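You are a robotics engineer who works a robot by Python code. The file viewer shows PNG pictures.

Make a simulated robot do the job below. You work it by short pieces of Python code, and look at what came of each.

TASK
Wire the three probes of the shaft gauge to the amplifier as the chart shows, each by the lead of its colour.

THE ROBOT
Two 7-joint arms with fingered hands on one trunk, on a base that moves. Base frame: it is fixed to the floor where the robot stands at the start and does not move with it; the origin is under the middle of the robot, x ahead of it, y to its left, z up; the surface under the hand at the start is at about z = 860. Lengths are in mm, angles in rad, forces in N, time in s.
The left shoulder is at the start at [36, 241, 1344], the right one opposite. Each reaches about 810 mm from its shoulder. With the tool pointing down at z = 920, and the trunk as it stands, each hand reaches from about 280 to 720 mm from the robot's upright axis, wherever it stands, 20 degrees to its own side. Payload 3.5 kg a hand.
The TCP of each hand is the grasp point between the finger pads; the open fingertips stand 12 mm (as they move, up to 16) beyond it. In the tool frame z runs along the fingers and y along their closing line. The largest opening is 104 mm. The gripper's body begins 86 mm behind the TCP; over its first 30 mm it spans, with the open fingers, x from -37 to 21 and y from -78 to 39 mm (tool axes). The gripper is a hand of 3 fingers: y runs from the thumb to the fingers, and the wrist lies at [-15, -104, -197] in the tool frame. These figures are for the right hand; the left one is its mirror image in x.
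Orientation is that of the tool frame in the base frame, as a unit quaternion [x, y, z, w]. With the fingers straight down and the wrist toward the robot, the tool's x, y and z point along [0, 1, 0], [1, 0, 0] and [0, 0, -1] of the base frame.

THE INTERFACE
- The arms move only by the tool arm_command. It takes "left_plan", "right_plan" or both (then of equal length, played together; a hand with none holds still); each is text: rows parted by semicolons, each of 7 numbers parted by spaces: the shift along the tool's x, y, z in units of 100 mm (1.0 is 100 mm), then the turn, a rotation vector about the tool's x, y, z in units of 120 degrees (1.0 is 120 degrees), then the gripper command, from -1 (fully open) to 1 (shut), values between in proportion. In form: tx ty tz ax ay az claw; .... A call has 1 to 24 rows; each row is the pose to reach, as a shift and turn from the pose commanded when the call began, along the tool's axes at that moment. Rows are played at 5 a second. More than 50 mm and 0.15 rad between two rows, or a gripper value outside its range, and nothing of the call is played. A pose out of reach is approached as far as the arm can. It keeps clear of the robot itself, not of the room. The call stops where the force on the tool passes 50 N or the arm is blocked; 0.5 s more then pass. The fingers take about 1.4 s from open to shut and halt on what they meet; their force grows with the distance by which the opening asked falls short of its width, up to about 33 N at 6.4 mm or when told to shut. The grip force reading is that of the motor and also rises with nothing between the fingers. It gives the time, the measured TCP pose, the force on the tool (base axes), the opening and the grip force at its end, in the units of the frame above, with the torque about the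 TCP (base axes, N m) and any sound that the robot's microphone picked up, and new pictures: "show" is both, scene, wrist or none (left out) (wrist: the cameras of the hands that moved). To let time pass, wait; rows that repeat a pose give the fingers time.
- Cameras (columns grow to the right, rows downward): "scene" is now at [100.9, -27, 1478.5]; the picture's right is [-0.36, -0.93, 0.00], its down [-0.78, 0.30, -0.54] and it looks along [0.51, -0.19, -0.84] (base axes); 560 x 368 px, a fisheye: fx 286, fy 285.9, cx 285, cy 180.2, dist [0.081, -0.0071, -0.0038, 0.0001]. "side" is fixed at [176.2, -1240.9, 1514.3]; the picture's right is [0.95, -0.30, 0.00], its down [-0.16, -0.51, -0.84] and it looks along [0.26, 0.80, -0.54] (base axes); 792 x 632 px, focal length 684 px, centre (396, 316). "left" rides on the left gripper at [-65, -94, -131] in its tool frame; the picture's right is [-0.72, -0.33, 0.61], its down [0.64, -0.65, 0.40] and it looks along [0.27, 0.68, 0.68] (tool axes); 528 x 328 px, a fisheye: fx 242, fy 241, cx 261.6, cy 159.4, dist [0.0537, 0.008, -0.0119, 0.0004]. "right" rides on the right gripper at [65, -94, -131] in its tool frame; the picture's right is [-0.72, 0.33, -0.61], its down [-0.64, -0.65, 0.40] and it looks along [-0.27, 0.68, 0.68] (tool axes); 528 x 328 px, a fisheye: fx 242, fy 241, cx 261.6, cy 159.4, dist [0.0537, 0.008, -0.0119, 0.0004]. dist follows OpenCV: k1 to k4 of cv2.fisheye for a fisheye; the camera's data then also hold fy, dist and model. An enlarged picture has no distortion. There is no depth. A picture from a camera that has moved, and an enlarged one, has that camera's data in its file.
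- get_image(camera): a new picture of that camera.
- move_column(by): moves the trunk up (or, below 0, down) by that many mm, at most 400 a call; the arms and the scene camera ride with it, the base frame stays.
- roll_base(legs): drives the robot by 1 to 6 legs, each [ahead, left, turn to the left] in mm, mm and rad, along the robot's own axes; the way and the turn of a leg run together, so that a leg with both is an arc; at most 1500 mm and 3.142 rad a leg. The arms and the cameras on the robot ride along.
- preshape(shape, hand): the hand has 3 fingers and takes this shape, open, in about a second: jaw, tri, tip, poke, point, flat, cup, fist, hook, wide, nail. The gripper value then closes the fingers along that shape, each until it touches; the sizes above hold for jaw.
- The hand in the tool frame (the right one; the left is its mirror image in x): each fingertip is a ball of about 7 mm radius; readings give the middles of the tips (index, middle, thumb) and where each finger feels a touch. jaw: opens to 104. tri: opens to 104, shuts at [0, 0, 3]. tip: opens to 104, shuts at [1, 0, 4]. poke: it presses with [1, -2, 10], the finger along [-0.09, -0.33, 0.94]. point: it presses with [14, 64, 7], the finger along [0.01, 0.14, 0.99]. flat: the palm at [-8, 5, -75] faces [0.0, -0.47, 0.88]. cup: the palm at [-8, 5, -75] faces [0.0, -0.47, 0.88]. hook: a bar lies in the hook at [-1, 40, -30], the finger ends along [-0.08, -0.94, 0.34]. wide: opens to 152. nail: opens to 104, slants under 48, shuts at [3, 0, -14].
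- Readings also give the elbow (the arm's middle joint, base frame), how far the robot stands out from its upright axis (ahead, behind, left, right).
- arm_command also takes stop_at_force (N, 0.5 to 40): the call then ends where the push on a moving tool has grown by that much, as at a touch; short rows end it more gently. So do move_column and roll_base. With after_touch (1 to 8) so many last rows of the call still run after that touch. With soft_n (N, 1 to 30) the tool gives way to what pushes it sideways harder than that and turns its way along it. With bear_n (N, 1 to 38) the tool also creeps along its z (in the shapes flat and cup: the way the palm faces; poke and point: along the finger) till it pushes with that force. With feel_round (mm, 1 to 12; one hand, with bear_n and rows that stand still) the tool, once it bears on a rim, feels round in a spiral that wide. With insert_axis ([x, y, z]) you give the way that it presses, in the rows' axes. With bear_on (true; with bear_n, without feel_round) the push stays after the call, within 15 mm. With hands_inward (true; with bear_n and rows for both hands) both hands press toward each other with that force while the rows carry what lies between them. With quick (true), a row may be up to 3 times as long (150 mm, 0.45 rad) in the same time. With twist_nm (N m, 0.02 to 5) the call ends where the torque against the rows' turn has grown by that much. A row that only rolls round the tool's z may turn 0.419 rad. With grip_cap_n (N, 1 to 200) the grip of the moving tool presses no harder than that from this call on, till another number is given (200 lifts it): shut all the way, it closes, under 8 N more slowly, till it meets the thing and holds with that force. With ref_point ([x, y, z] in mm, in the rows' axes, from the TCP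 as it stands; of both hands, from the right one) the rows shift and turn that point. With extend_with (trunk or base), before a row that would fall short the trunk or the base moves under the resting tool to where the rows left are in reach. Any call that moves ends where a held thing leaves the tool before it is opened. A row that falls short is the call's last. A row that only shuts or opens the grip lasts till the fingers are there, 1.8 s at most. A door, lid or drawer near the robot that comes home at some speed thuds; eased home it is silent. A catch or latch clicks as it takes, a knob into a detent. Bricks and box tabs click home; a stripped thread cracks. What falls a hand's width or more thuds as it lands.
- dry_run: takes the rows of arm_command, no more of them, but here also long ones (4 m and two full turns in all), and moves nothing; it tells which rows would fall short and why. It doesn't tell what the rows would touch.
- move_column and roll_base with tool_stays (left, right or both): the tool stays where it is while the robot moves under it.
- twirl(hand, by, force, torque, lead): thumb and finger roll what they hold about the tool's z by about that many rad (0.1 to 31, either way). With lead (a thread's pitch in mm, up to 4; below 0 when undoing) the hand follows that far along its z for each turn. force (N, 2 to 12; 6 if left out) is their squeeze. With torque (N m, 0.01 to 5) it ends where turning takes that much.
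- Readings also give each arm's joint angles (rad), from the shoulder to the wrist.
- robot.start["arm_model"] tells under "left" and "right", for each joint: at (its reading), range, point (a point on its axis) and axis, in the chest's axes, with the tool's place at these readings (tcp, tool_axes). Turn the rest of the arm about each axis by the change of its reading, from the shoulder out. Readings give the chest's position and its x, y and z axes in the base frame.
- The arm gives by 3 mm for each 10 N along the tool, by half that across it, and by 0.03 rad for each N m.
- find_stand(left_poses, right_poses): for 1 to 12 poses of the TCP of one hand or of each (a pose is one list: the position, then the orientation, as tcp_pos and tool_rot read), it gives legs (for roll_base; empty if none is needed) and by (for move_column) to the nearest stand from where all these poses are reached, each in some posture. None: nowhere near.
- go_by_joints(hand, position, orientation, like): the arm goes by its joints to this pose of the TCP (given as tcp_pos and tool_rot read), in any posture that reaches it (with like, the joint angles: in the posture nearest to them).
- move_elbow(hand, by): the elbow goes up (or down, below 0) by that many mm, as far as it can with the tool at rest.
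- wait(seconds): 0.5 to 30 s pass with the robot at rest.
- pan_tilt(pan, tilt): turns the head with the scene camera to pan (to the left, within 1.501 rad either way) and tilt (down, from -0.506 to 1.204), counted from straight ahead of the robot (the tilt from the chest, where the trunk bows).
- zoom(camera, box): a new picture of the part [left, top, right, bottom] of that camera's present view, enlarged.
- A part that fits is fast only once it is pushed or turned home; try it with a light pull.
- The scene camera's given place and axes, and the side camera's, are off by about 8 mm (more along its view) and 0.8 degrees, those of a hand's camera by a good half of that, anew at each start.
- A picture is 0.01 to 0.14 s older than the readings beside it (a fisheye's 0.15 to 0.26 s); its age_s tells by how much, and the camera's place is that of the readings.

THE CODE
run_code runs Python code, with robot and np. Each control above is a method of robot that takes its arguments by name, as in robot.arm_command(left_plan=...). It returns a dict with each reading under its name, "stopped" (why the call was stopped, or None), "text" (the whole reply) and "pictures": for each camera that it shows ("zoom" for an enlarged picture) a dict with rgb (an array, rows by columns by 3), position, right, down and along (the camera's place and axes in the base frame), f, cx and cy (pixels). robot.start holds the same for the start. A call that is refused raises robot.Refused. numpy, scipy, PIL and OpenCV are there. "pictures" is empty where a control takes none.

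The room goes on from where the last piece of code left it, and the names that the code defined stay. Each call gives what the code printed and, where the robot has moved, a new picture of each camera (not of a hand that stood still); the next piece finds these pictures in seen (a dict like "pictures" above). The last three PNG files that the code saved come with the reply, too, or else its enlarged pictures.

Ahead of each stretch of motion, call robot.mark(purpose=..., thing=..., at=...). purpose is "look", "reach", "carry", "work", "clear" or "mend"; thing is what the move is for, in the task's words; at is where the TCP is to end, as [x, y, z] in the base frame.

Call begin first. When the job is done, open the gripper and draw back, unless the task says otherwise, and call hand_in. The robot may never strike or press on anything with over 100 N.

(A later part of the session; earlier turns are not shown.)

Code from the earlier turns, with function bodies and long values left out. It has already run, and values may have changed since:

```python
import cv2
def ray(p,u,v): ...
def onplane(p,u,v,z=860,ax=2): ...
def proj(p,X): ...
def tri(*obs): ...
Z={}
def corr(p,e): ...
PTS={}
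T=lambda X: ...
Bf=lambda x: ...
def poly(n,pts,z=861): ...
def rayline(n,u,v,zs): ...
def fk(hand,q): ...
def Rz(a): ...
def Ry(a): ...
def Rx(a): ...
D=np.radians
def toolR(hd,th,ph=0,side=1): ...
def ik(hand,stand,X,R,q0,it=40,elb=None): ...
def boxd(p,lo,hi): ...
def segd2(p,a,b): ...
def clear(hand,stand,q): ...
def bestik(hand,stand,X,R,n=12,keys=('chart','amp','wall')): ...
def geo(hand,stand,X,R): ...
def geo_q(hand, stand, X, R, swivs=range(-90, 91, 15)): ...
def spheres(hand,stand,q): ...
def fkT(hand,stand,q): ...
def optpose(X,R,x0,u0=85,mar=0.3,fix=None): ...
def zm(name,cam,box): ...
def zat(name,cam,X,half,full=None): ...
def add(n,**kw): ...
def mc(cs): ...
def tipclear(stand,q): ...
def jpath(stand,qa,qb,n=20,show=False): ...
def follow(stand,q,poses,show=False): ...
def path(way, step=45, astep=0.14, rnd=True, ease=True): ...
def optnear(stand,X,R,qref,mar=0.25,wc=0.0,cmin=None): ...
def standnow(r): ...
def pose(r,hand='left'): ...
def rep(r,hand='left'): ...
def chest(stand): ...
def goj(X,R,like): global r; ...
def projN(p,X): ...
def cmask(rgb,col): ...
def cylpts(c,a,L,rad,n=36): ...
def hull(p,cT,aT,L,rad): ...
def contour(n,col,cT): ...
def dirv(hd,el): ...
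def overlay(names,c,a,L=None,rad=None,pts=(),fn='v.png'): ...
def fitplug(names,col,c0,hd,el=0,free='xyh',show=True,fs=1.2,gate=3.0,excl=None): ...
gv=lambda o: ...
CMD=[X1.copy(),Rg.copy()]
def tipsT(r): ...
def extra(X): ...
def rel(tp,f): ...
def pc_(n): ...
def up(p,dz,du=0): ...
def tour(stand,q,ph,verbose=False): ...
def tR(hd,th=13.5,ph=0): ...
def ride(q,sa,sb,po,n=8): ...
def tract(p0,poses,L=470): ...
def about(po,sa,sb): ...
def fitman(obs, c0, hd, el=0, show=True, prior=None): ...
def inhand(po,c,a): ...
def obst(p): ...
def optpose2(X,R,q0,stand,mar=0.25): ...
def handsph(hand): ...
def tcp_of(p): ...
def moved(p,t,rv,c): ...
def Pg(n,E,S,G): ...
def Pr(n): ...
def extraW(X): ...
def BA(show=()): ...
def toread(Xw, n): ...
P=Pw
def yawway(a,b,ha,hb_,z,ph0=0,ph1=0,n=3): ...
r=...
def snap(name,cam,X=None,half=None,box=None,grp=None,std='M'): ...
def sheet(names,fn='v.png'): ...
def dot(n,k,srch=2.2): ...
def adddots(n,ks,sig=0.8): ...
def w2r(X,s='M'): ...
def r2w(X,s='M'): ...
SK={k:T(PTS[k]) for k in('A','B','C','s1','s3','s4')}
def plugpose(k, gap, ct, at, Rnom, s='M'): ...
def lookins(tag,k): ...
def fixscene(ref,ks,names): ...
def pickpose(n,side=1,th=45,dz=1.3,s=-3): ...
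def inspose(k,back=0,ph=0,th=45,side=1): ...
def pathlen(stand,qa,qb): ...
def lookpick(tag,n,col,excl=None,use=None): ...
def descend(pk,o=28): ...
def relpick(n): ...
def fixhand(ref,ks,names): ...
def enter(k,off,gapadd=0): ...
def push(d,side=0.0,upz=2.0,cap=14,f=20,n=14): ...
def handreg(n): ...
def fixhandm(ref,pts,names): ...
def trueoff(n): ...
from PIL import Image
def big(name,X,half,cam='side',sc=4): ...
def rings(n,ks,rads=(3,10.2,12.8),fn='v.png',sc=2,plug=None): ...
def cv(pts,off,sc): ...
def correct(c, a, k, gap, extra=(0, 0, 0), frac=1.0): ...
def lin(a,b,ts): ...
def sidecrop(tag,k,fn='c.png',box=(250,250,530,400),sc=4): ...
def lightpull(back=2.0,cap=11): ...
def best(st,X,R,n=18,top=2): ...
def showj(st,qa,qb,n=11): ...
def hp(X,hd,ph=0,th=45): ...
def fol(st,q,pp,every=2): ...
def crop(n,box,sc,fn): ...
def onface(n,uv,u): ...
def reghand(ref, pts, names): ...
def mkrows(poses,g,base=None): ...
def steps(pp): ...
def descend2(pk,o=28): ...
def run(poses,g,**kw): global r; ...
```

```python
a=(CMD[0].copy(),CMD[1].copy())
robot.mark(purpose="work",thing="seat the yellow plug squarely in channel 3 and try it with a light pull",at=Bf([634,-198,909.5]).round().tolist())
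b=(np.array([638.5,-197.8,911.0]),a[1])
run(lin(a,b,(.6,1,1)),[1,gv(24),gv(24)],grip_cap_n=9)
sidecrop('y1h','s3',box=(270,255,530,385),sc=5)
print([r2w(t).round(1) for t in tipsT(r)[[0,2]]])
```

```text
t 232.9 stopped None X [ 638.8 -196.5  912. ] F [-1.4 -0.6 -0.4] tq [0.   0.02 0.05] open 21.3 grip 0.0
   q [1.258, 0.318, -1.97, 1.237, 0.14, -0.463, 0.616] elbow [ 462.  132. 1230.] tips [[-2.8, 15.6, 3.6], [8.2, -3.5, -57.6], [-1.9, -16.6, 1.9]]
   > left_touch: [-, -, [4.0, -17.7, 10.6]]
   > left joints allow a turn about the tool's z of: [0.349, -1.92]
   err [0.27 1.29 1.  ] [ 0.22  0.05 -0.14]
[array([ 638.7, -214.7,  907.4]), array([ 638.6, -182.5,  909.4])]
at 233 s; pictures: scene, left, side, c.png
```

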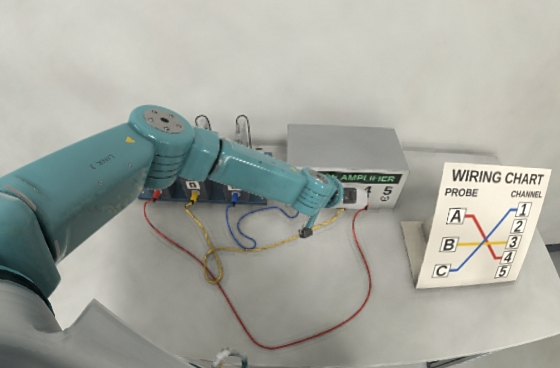

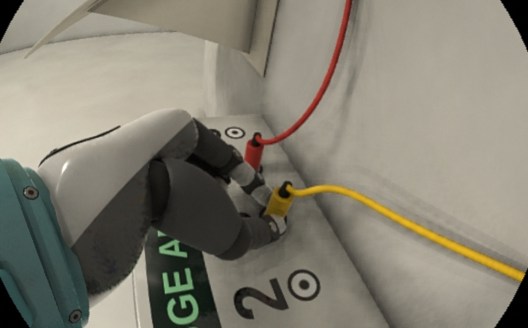

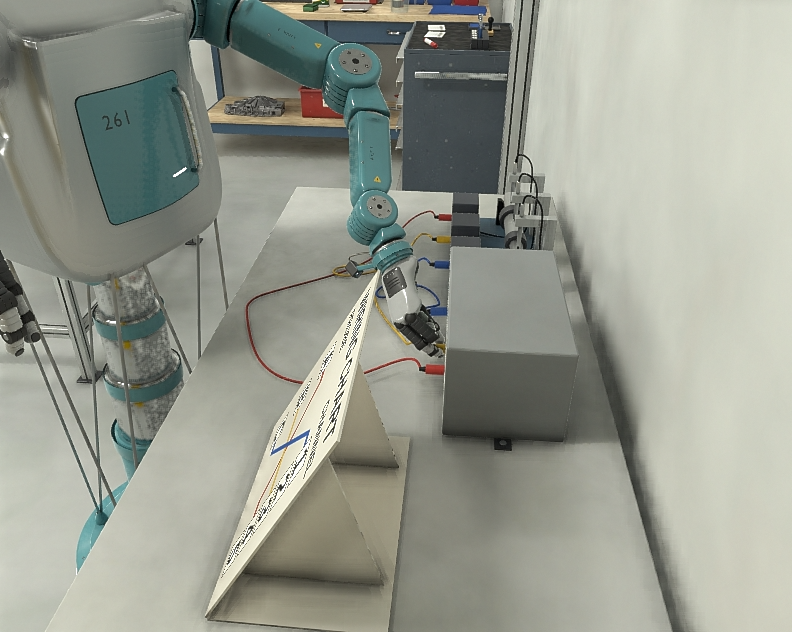

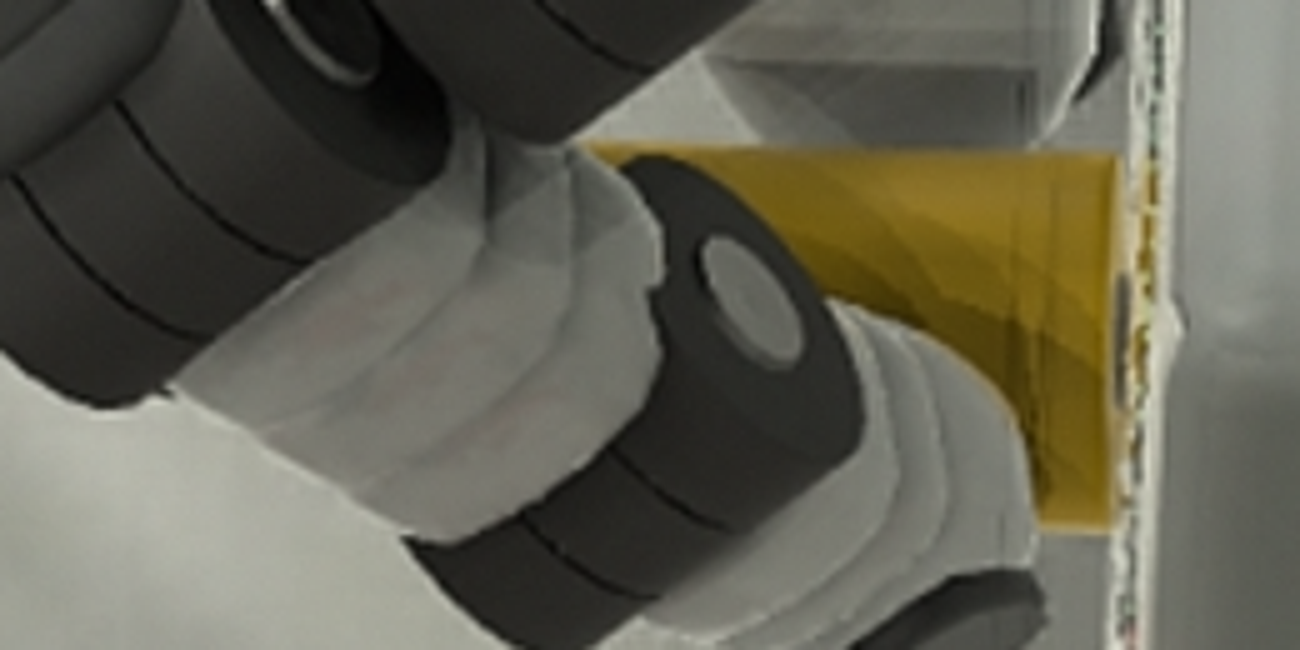

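```python
a=(CMD[0].copy(),CMD[1].copy());b=(a[0]+[-7.5,-0.7,-3.2],a[1])
run(lin(a,b,(.4,.85,1))+[b]*4,[gv(24)]*3+[1]*4,grip_cap_n=10)
print([r2w(t).round(1) for t in tipsT(r)[[0,2]]])
sidecrop('y1i','s3',box=(270,255,530,385),sc=5)
```

```text
t 235.7 stopped None X [ 631.9 -196.4  906.5] F [0.6 1.7 0.2] tq [ 0.01  0.02 -0.01] open 10.0 grip 9.6
   q [1.239, 0.321, -1.958, 1.255, 0.115, -0.483, 0.623] elbow [ 463.  133. 1224.] tips [[-1.2, 11.9, 4.4], [9.4, -3.2, -55.7], [0.2, -13.5, 3.5]]
   > left_mean force: [1.32, 0.16, 0.15]
   > left_touch: [[-0.9, 7.4, 3.7], -, [0.9, -7.2, 3.1]]
   > left joints allow a turn about the tool's z of: [0.349, -1.92]
   err [ 0.88  2.13 -1.3 ] [ 0.08  0.02 -0.07]
[array([ 633.6, -210.8,  902.3]), array([ 634.3, -185.5,  904. ])]
at 236 s; pictures: scene, left, side, c.png
```

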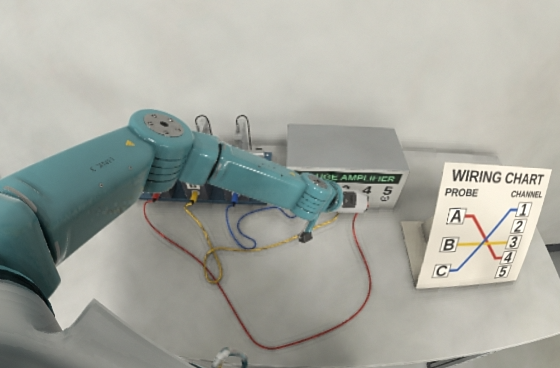

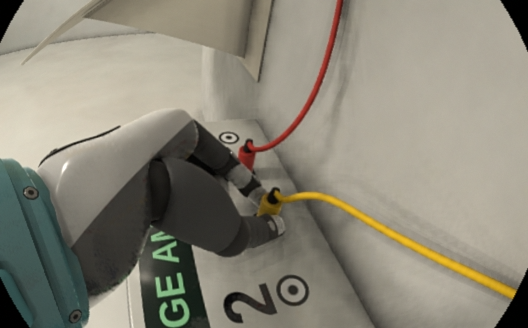

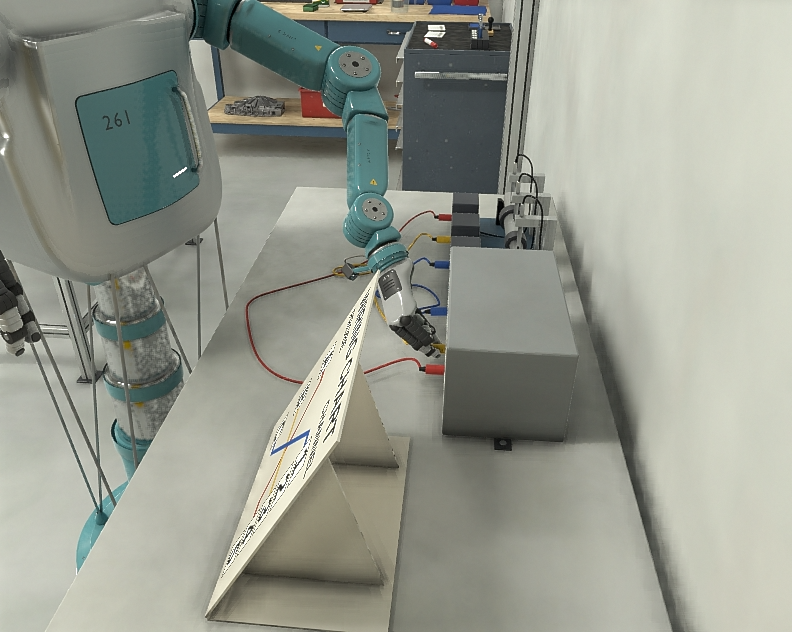

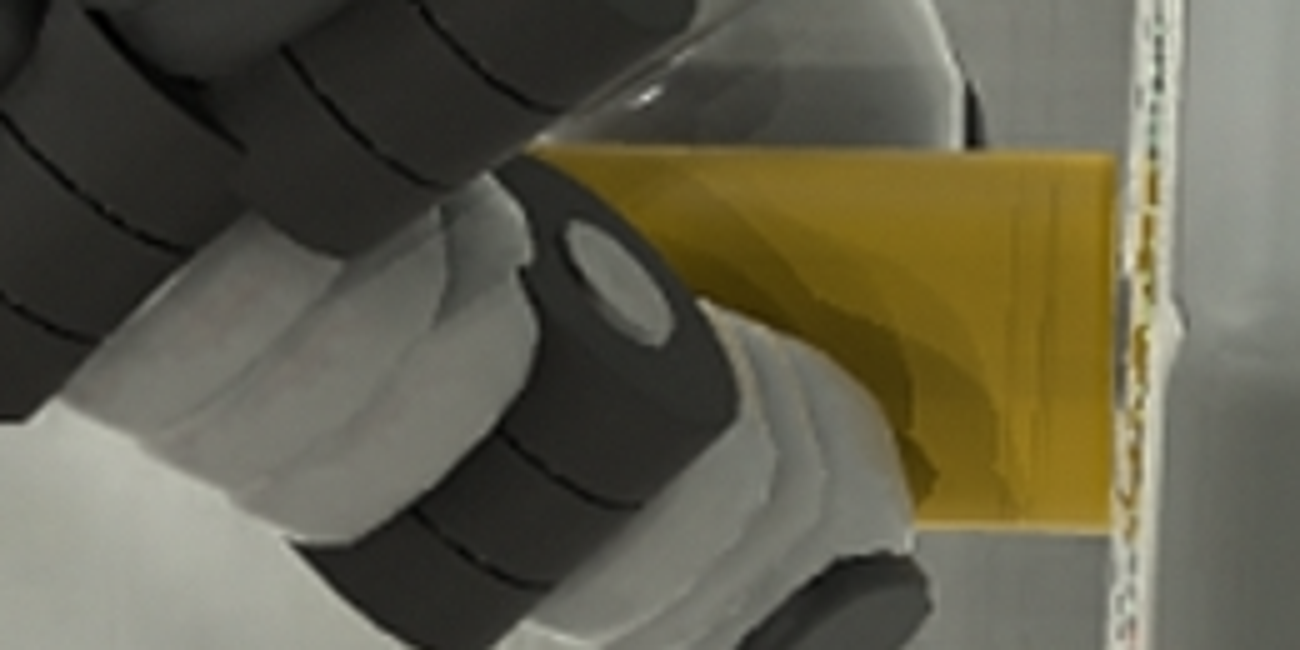

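```python
X,R=CMD[0].copy(),CMD[1].copy()
run([(X+np.array([7,0.6,1.6])*t,R) for t in (.3,.65,1,1)],1,grip_cap_n=11)
sidecrop('y1j','s3',fn='c1.png',box=(270,255,530,385),sc=4)
run([(X+np.array(d),R) for d in ([4,0.3,1.2],[0.5,0,0.8],[-2,-0.2,0.6],[-2,-0.2,0.6],[-2,-0.2,0.6])],1,grip_cap_n=11)
sidecrop('y1k','s3',fn='c2.png',box=(270,255,530,385),sc=4)
```

```text
t 236.8 stopped None X [ 633.6 -196.7  908.3] F [-7.8  1.4  0.4] tq [-0.01  0.02  0.01] open 11.6 grip 11.0
   q [1.248, 0.316, -1.963, 1.239, 0.134, -0.463, 0.616] elbow [ 462.  134. 1227.] tips [[-0.9, 11.0, 3.6], [9.2, -1.8, -59.2], [-0.4, -13.3, 2.5]]
   > left_touch: [[-0.9, 7.6, 3.2], -, [-0.9, -8.5, 3.1]]
   > left joints allow a turn about the tool's z of: [0.349, -1.92]
   err [-4.35  1.18 -1.1 ] [ 0.11  0.28 -0.28]
t 237.8 stopped None X [ 631.5 -196.6  908.4] F [3.4 0.1 0.3] tq [-0.01  0.02 -0.02] open 11.6 grip 10.8
   q [1.237, 0.323, -1.953, 1.258, 0.117, -0.489, 0.618] elbow [ 464.  133. 1224.] tips [[-1.4, 11.6, 4.0], [9.2, -1.8, -59.2], [0.3, -13.0, 3.5]]
   > left_mean force: [3.25, -1.07, 0.18]
   > left_touch: [[-1.6, 7.4, 2.3], -, [0.4, -7.2, 2.7]]
   > left joints allow a turn about the tool's z of: [0.349, -1.92]
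   err [2.55 2.08 0.  ] [-0.01  0.04  0.16]
at 238 s; pictures: scene, side, c1.png, c2.png
```

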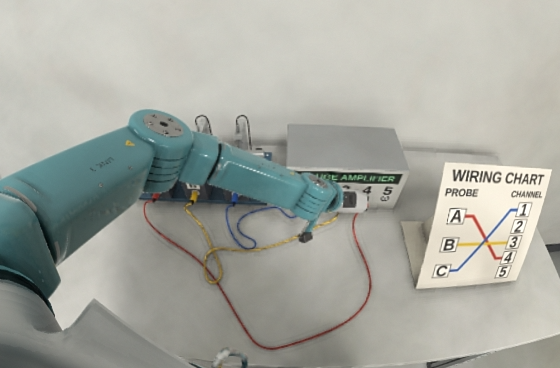

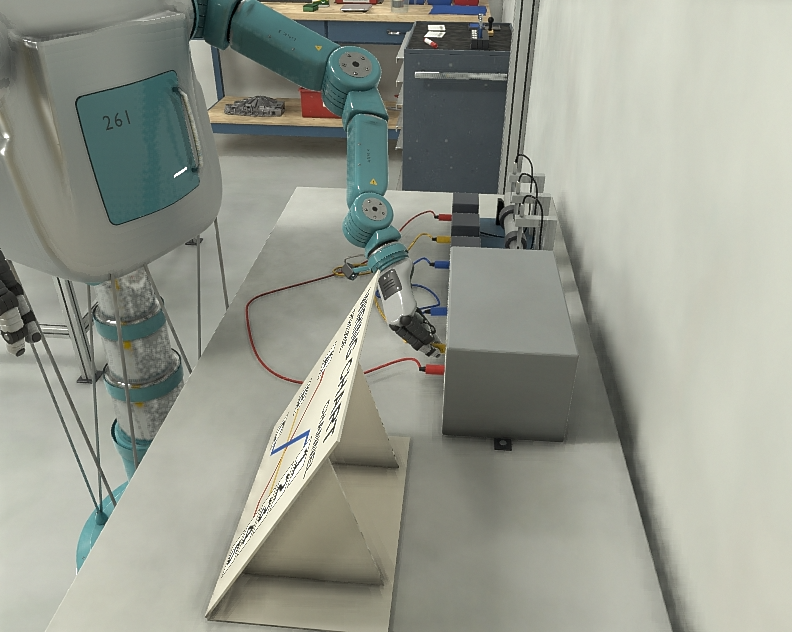

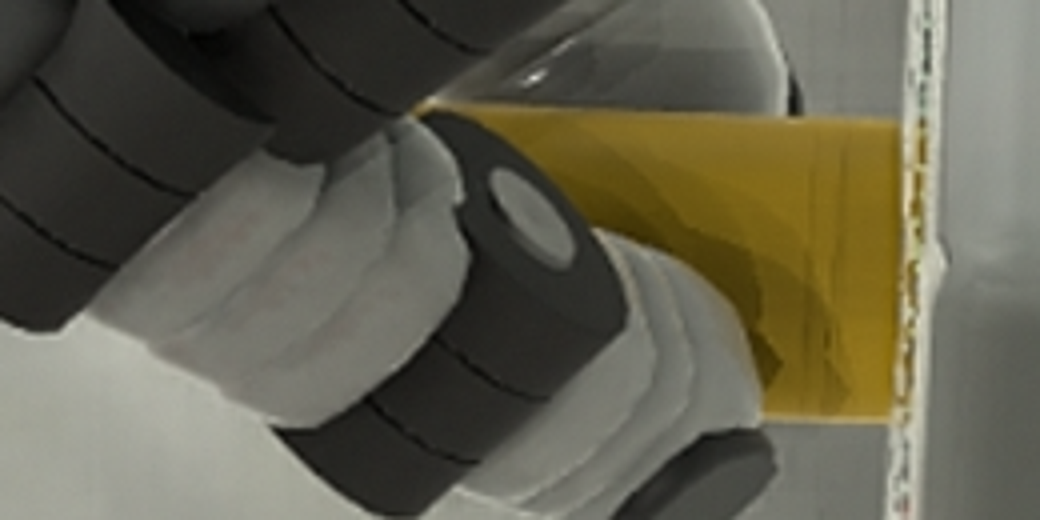

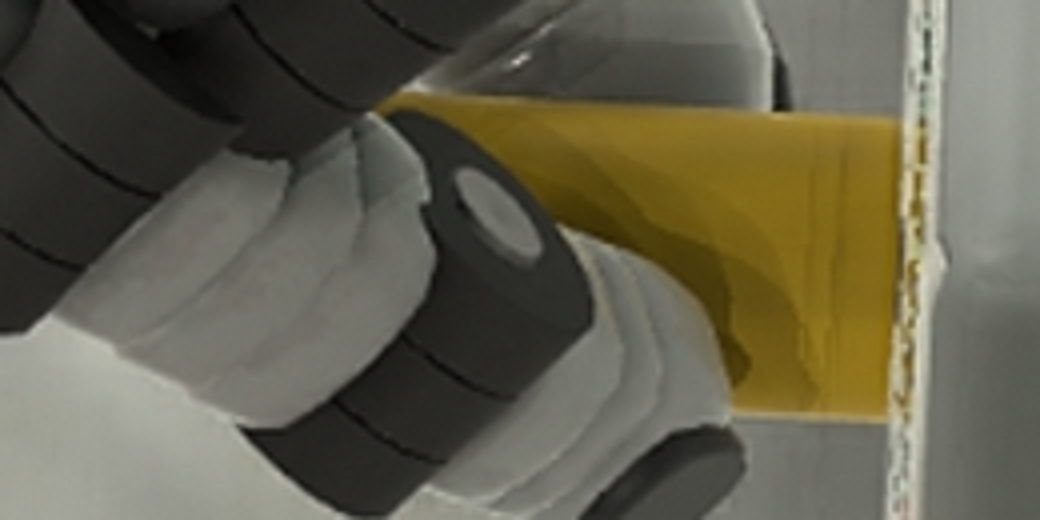

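```python
tiles=[]
for k in ('A','B','C','s1','s3','s4'):
    snap('sidef_'+k,'side',SK[k]+[-20,0,0],40);im=Z['sidef_'+k]['rgb'];uv=proj(P('sidef_'+k),PTS[k]).round().astype(int)
    tiles.append(cv2.resize(im[uv[1]-55:uv[1]+55,uv[0]-150:uv[0]+20],None,fx=4,fy=4,interpolation=cv2.INTER_CUBIC))
Image.fromarray(np.vstack([np.hstack(tiles[:2]),np.hstack(tiles[2:4]),np.hstack(tiles[4:])])).save('v.png')
```

```text
at 238 s; pictures: v.png
```

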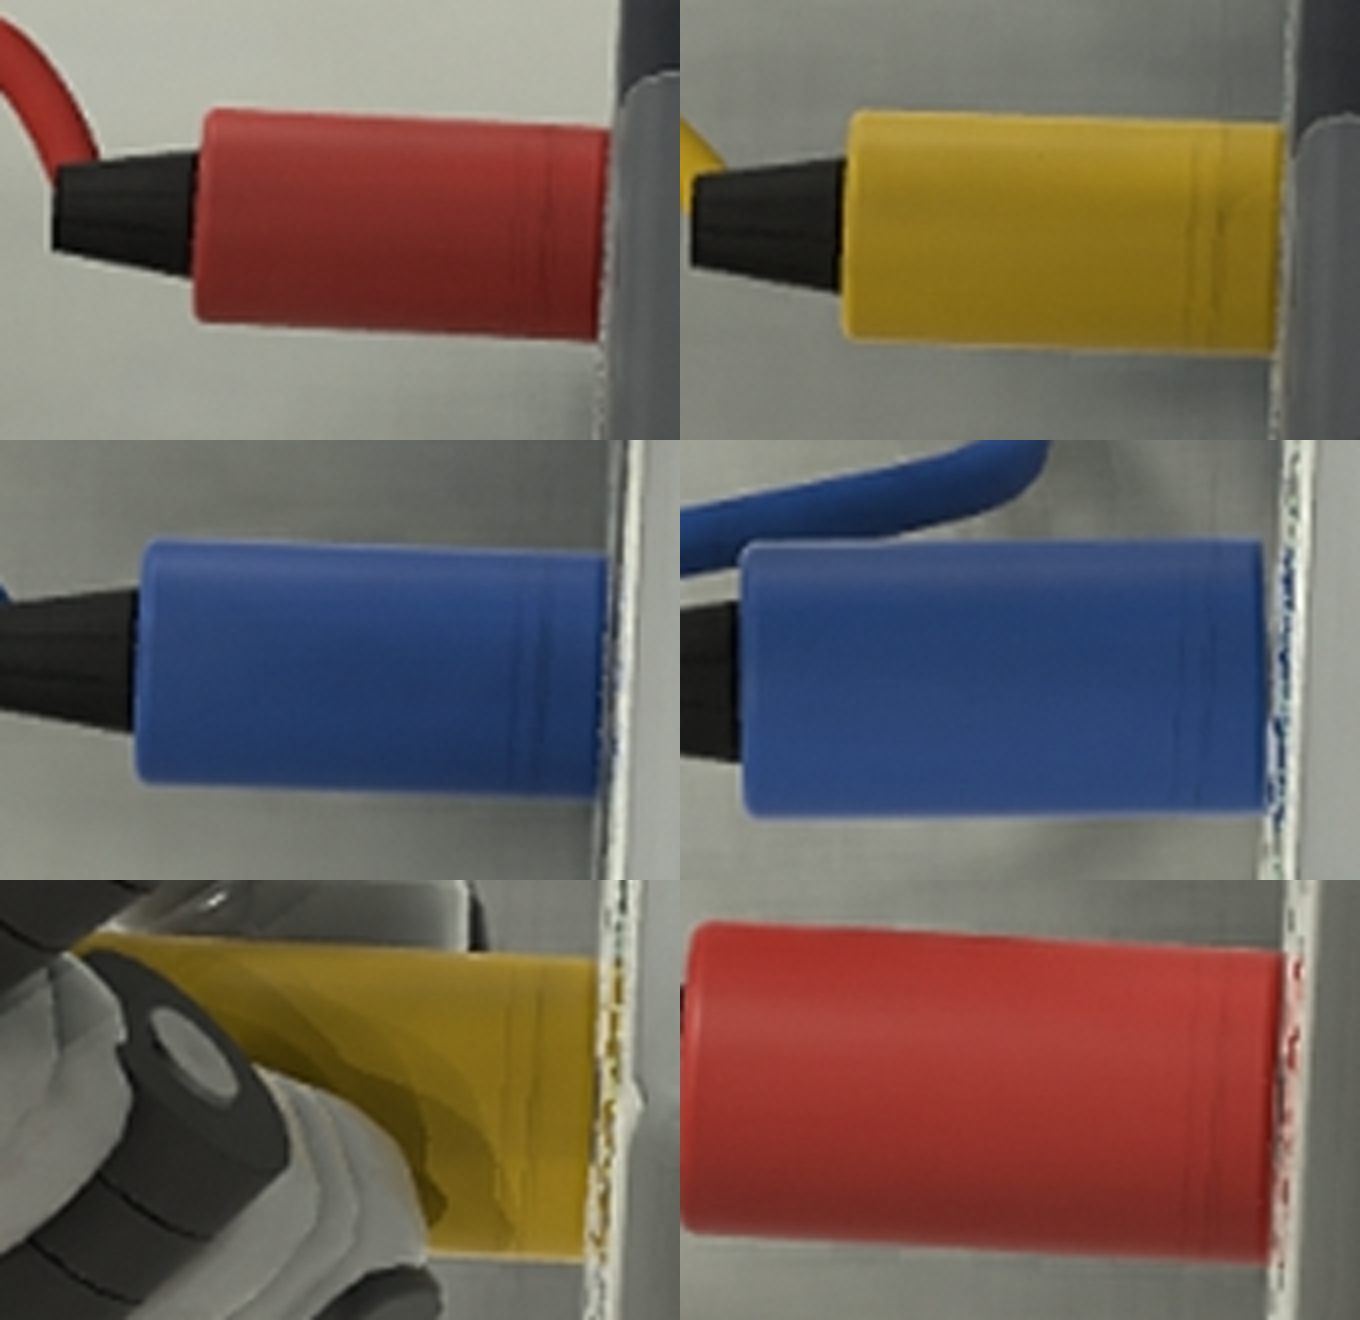

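```python
Xe=CMD[0]+[1.8,0,0];R=CMD[1].copy()
end=(np.array([470,-110,1060.]),toolR(0,D(35),0,1))
robot.mark(purpose="clear",thing="yellow plug in channel 3",at=Bf(end[0]).round().tolist())
run([(Xe,R)]*3,gv(27))
sidecrop('y1l','s3',box=(270,255,530,385),sc=5)
way=[(Xe,R),(Xe+[-32,0,44],R),(np.array([540,-170,1005.]),R),end]
pp=path(way,32,0.12)
gs=[gv(27) if p[0][2]<962 else max(-1,gv(27)-(p[0][2]-962)/70*(1+gv(27))) for p in pp]
print(len(pp),np.round(gs,2));q=fol(standnow(r),np.array(r['left_joint angles']),pp,0)
d=robot.dry_run(left_plan=mkrows(pp,gs))['text'];print(d)
if d.startswith('every') and r['left_opening']>21:
    run(pp,gs)
```

```text
t 238.9 stopped None X [ 631.2 -196.9  908.5] F [ 0.6 -0.2 -0.9] tq [ 0.   -0.03  0.01] open 23.4 grip 0.1
   q [1.239, 0.323, -1.955, 1.257, 0.12, -0.483, 0.616] elbow [ 464.  133. 1224.] tips [[-0.4, 19.1, 4.1], [9.2, -3.6, -56.1], [1.9, -21.0, 3.7]]
   > left_mean force: [0.26, -0.34, -0.3]
   > left joints allow a turn about the tool's z of: [0.349, -1.92]
   err [0.42 1.83 0.1 ] [ 0.14 -0.08 -0.17]
9 [ 0.48  0.48  0.38 -0.02 -0.41 -0.76 -1.   -1.   -1.  ]
  n 9 bad 0 margin 0.17 maxdq 0.15 {'chart': 132, 'amp': 30, 'wall': 277, 'gauge': 192, 'table': 180} [ 1.52  0.7  -1.95  2.34  0.31 -1.1   0.64]
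every row is in reach
left fingertips at the last pose, as now bent (base frame): [[387.0, -301.0, 1057.0], [371.0, -270.0, 1110.0], [403.0, -264.0, 1058.0]]
t 241.2 stopped None X [ 469.4 -107.8 1060.3] F [0.6 0.2 0. ] tq [-0.01 -0.02  0.  ] open 97.0 grip 0.1
   q [1.515, 0.714, -1.951, 2.353, 0.297, -1.093, 0.641] elbow [ 476.  241. 1311.] tips [[-0.5, 56.6, 2.4], [8.9, -3.8, -47.5], [-0.2, -60.9, 0.6]]
   > left joints allow a turn about the tool's z of: [4.363, -2.094]
   err [-0.63  2.17  0.3 ] [-0.19 -0.21 -0.26]
at 241 s; pictures: scene, left, side, c.png
```

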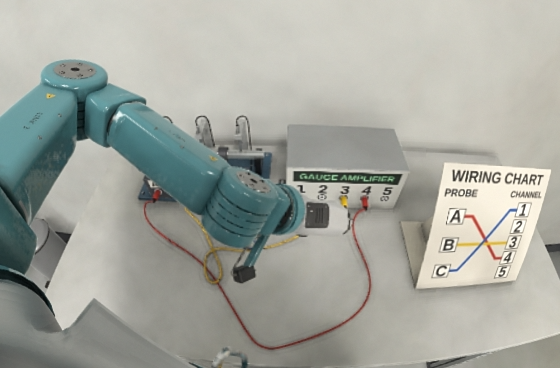

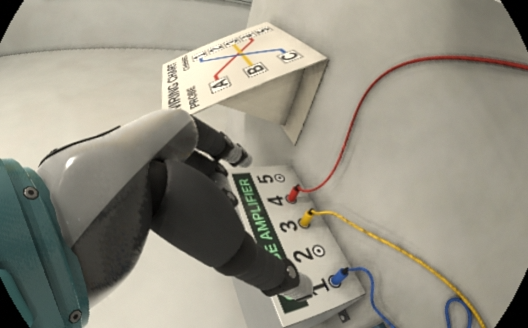

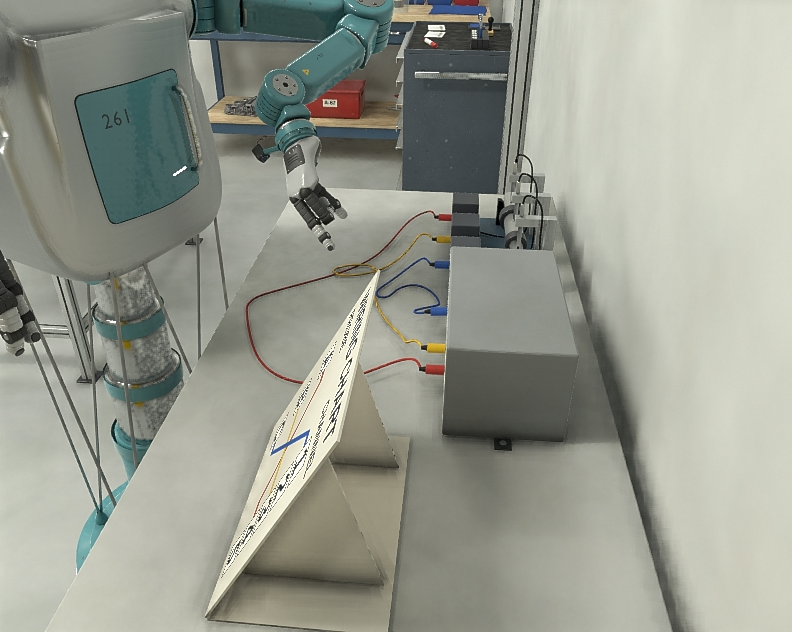

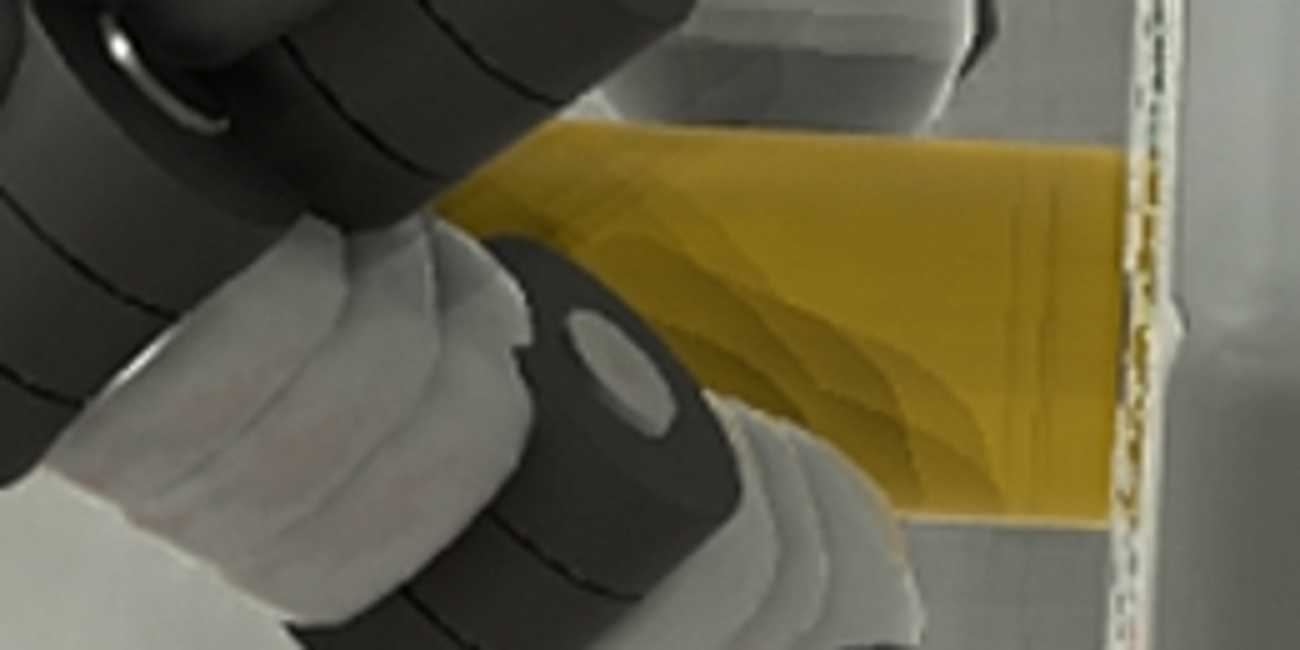

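```python
tiles=[]
for k in ('A','B','C','s1','s3','s4'):
    snap('sideg_'+k,'side',SK[k]+[-20,0,0],40);im=Z['sideg_'+k]['rgb'];uv=proj(P('sideg_'+k),PTS[k]).round().astype(int)
    tiles.append(cv2.resize(im[uv[1]-55:uv[1]+55,uv[0]-170:uv[0]+20],None,fx=3,fy=3,interpolation=cv2.INTER_CUBIC))
Image.fromarray(np.vstack([np.hstack(tiles[:3]),np.hstack(tiles[3:])])).save('v.png')
snap('m_chart','scene',box=[410,150,560,300]);snap('lfin_a','left',box=[230,150,400,320],grp='lfin');snap('side_all','side',box=[230,180,530,420])
sheet(['m_chart','lfin_a','side_all'],'v2.png')
```

```text
at 241 s; pictures: v.png, v2.png
```

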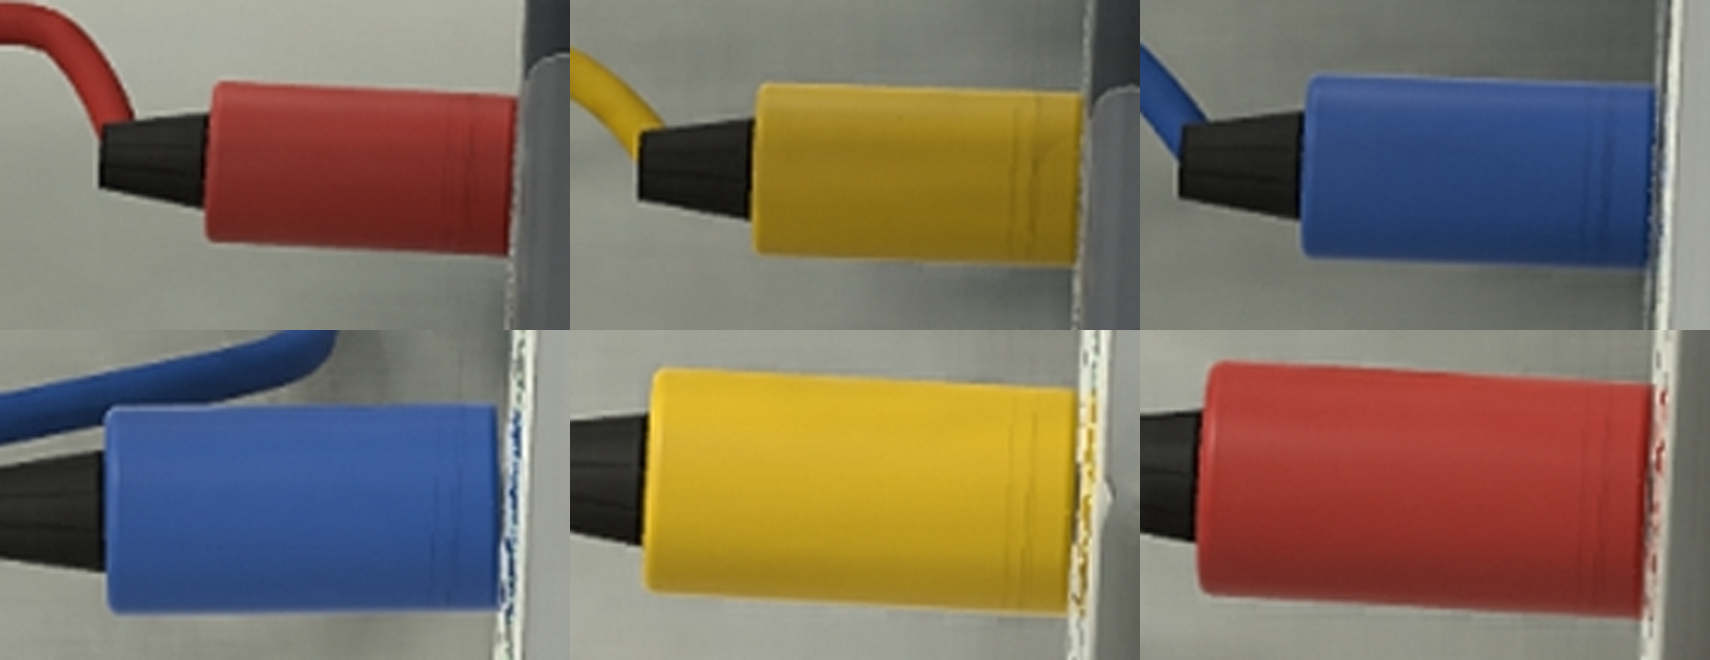

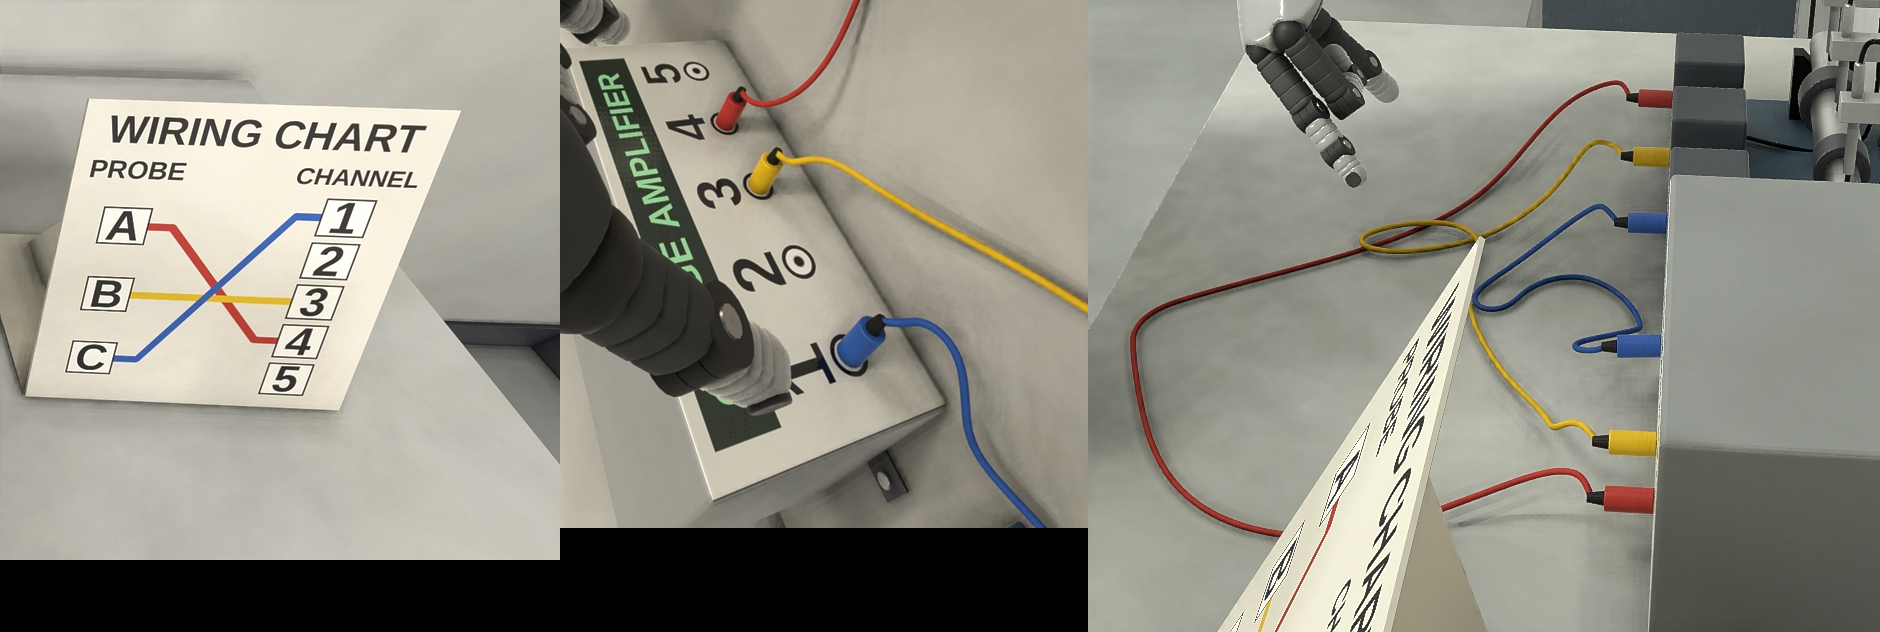

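Request:
hand_in()

```text
Handed in.
```

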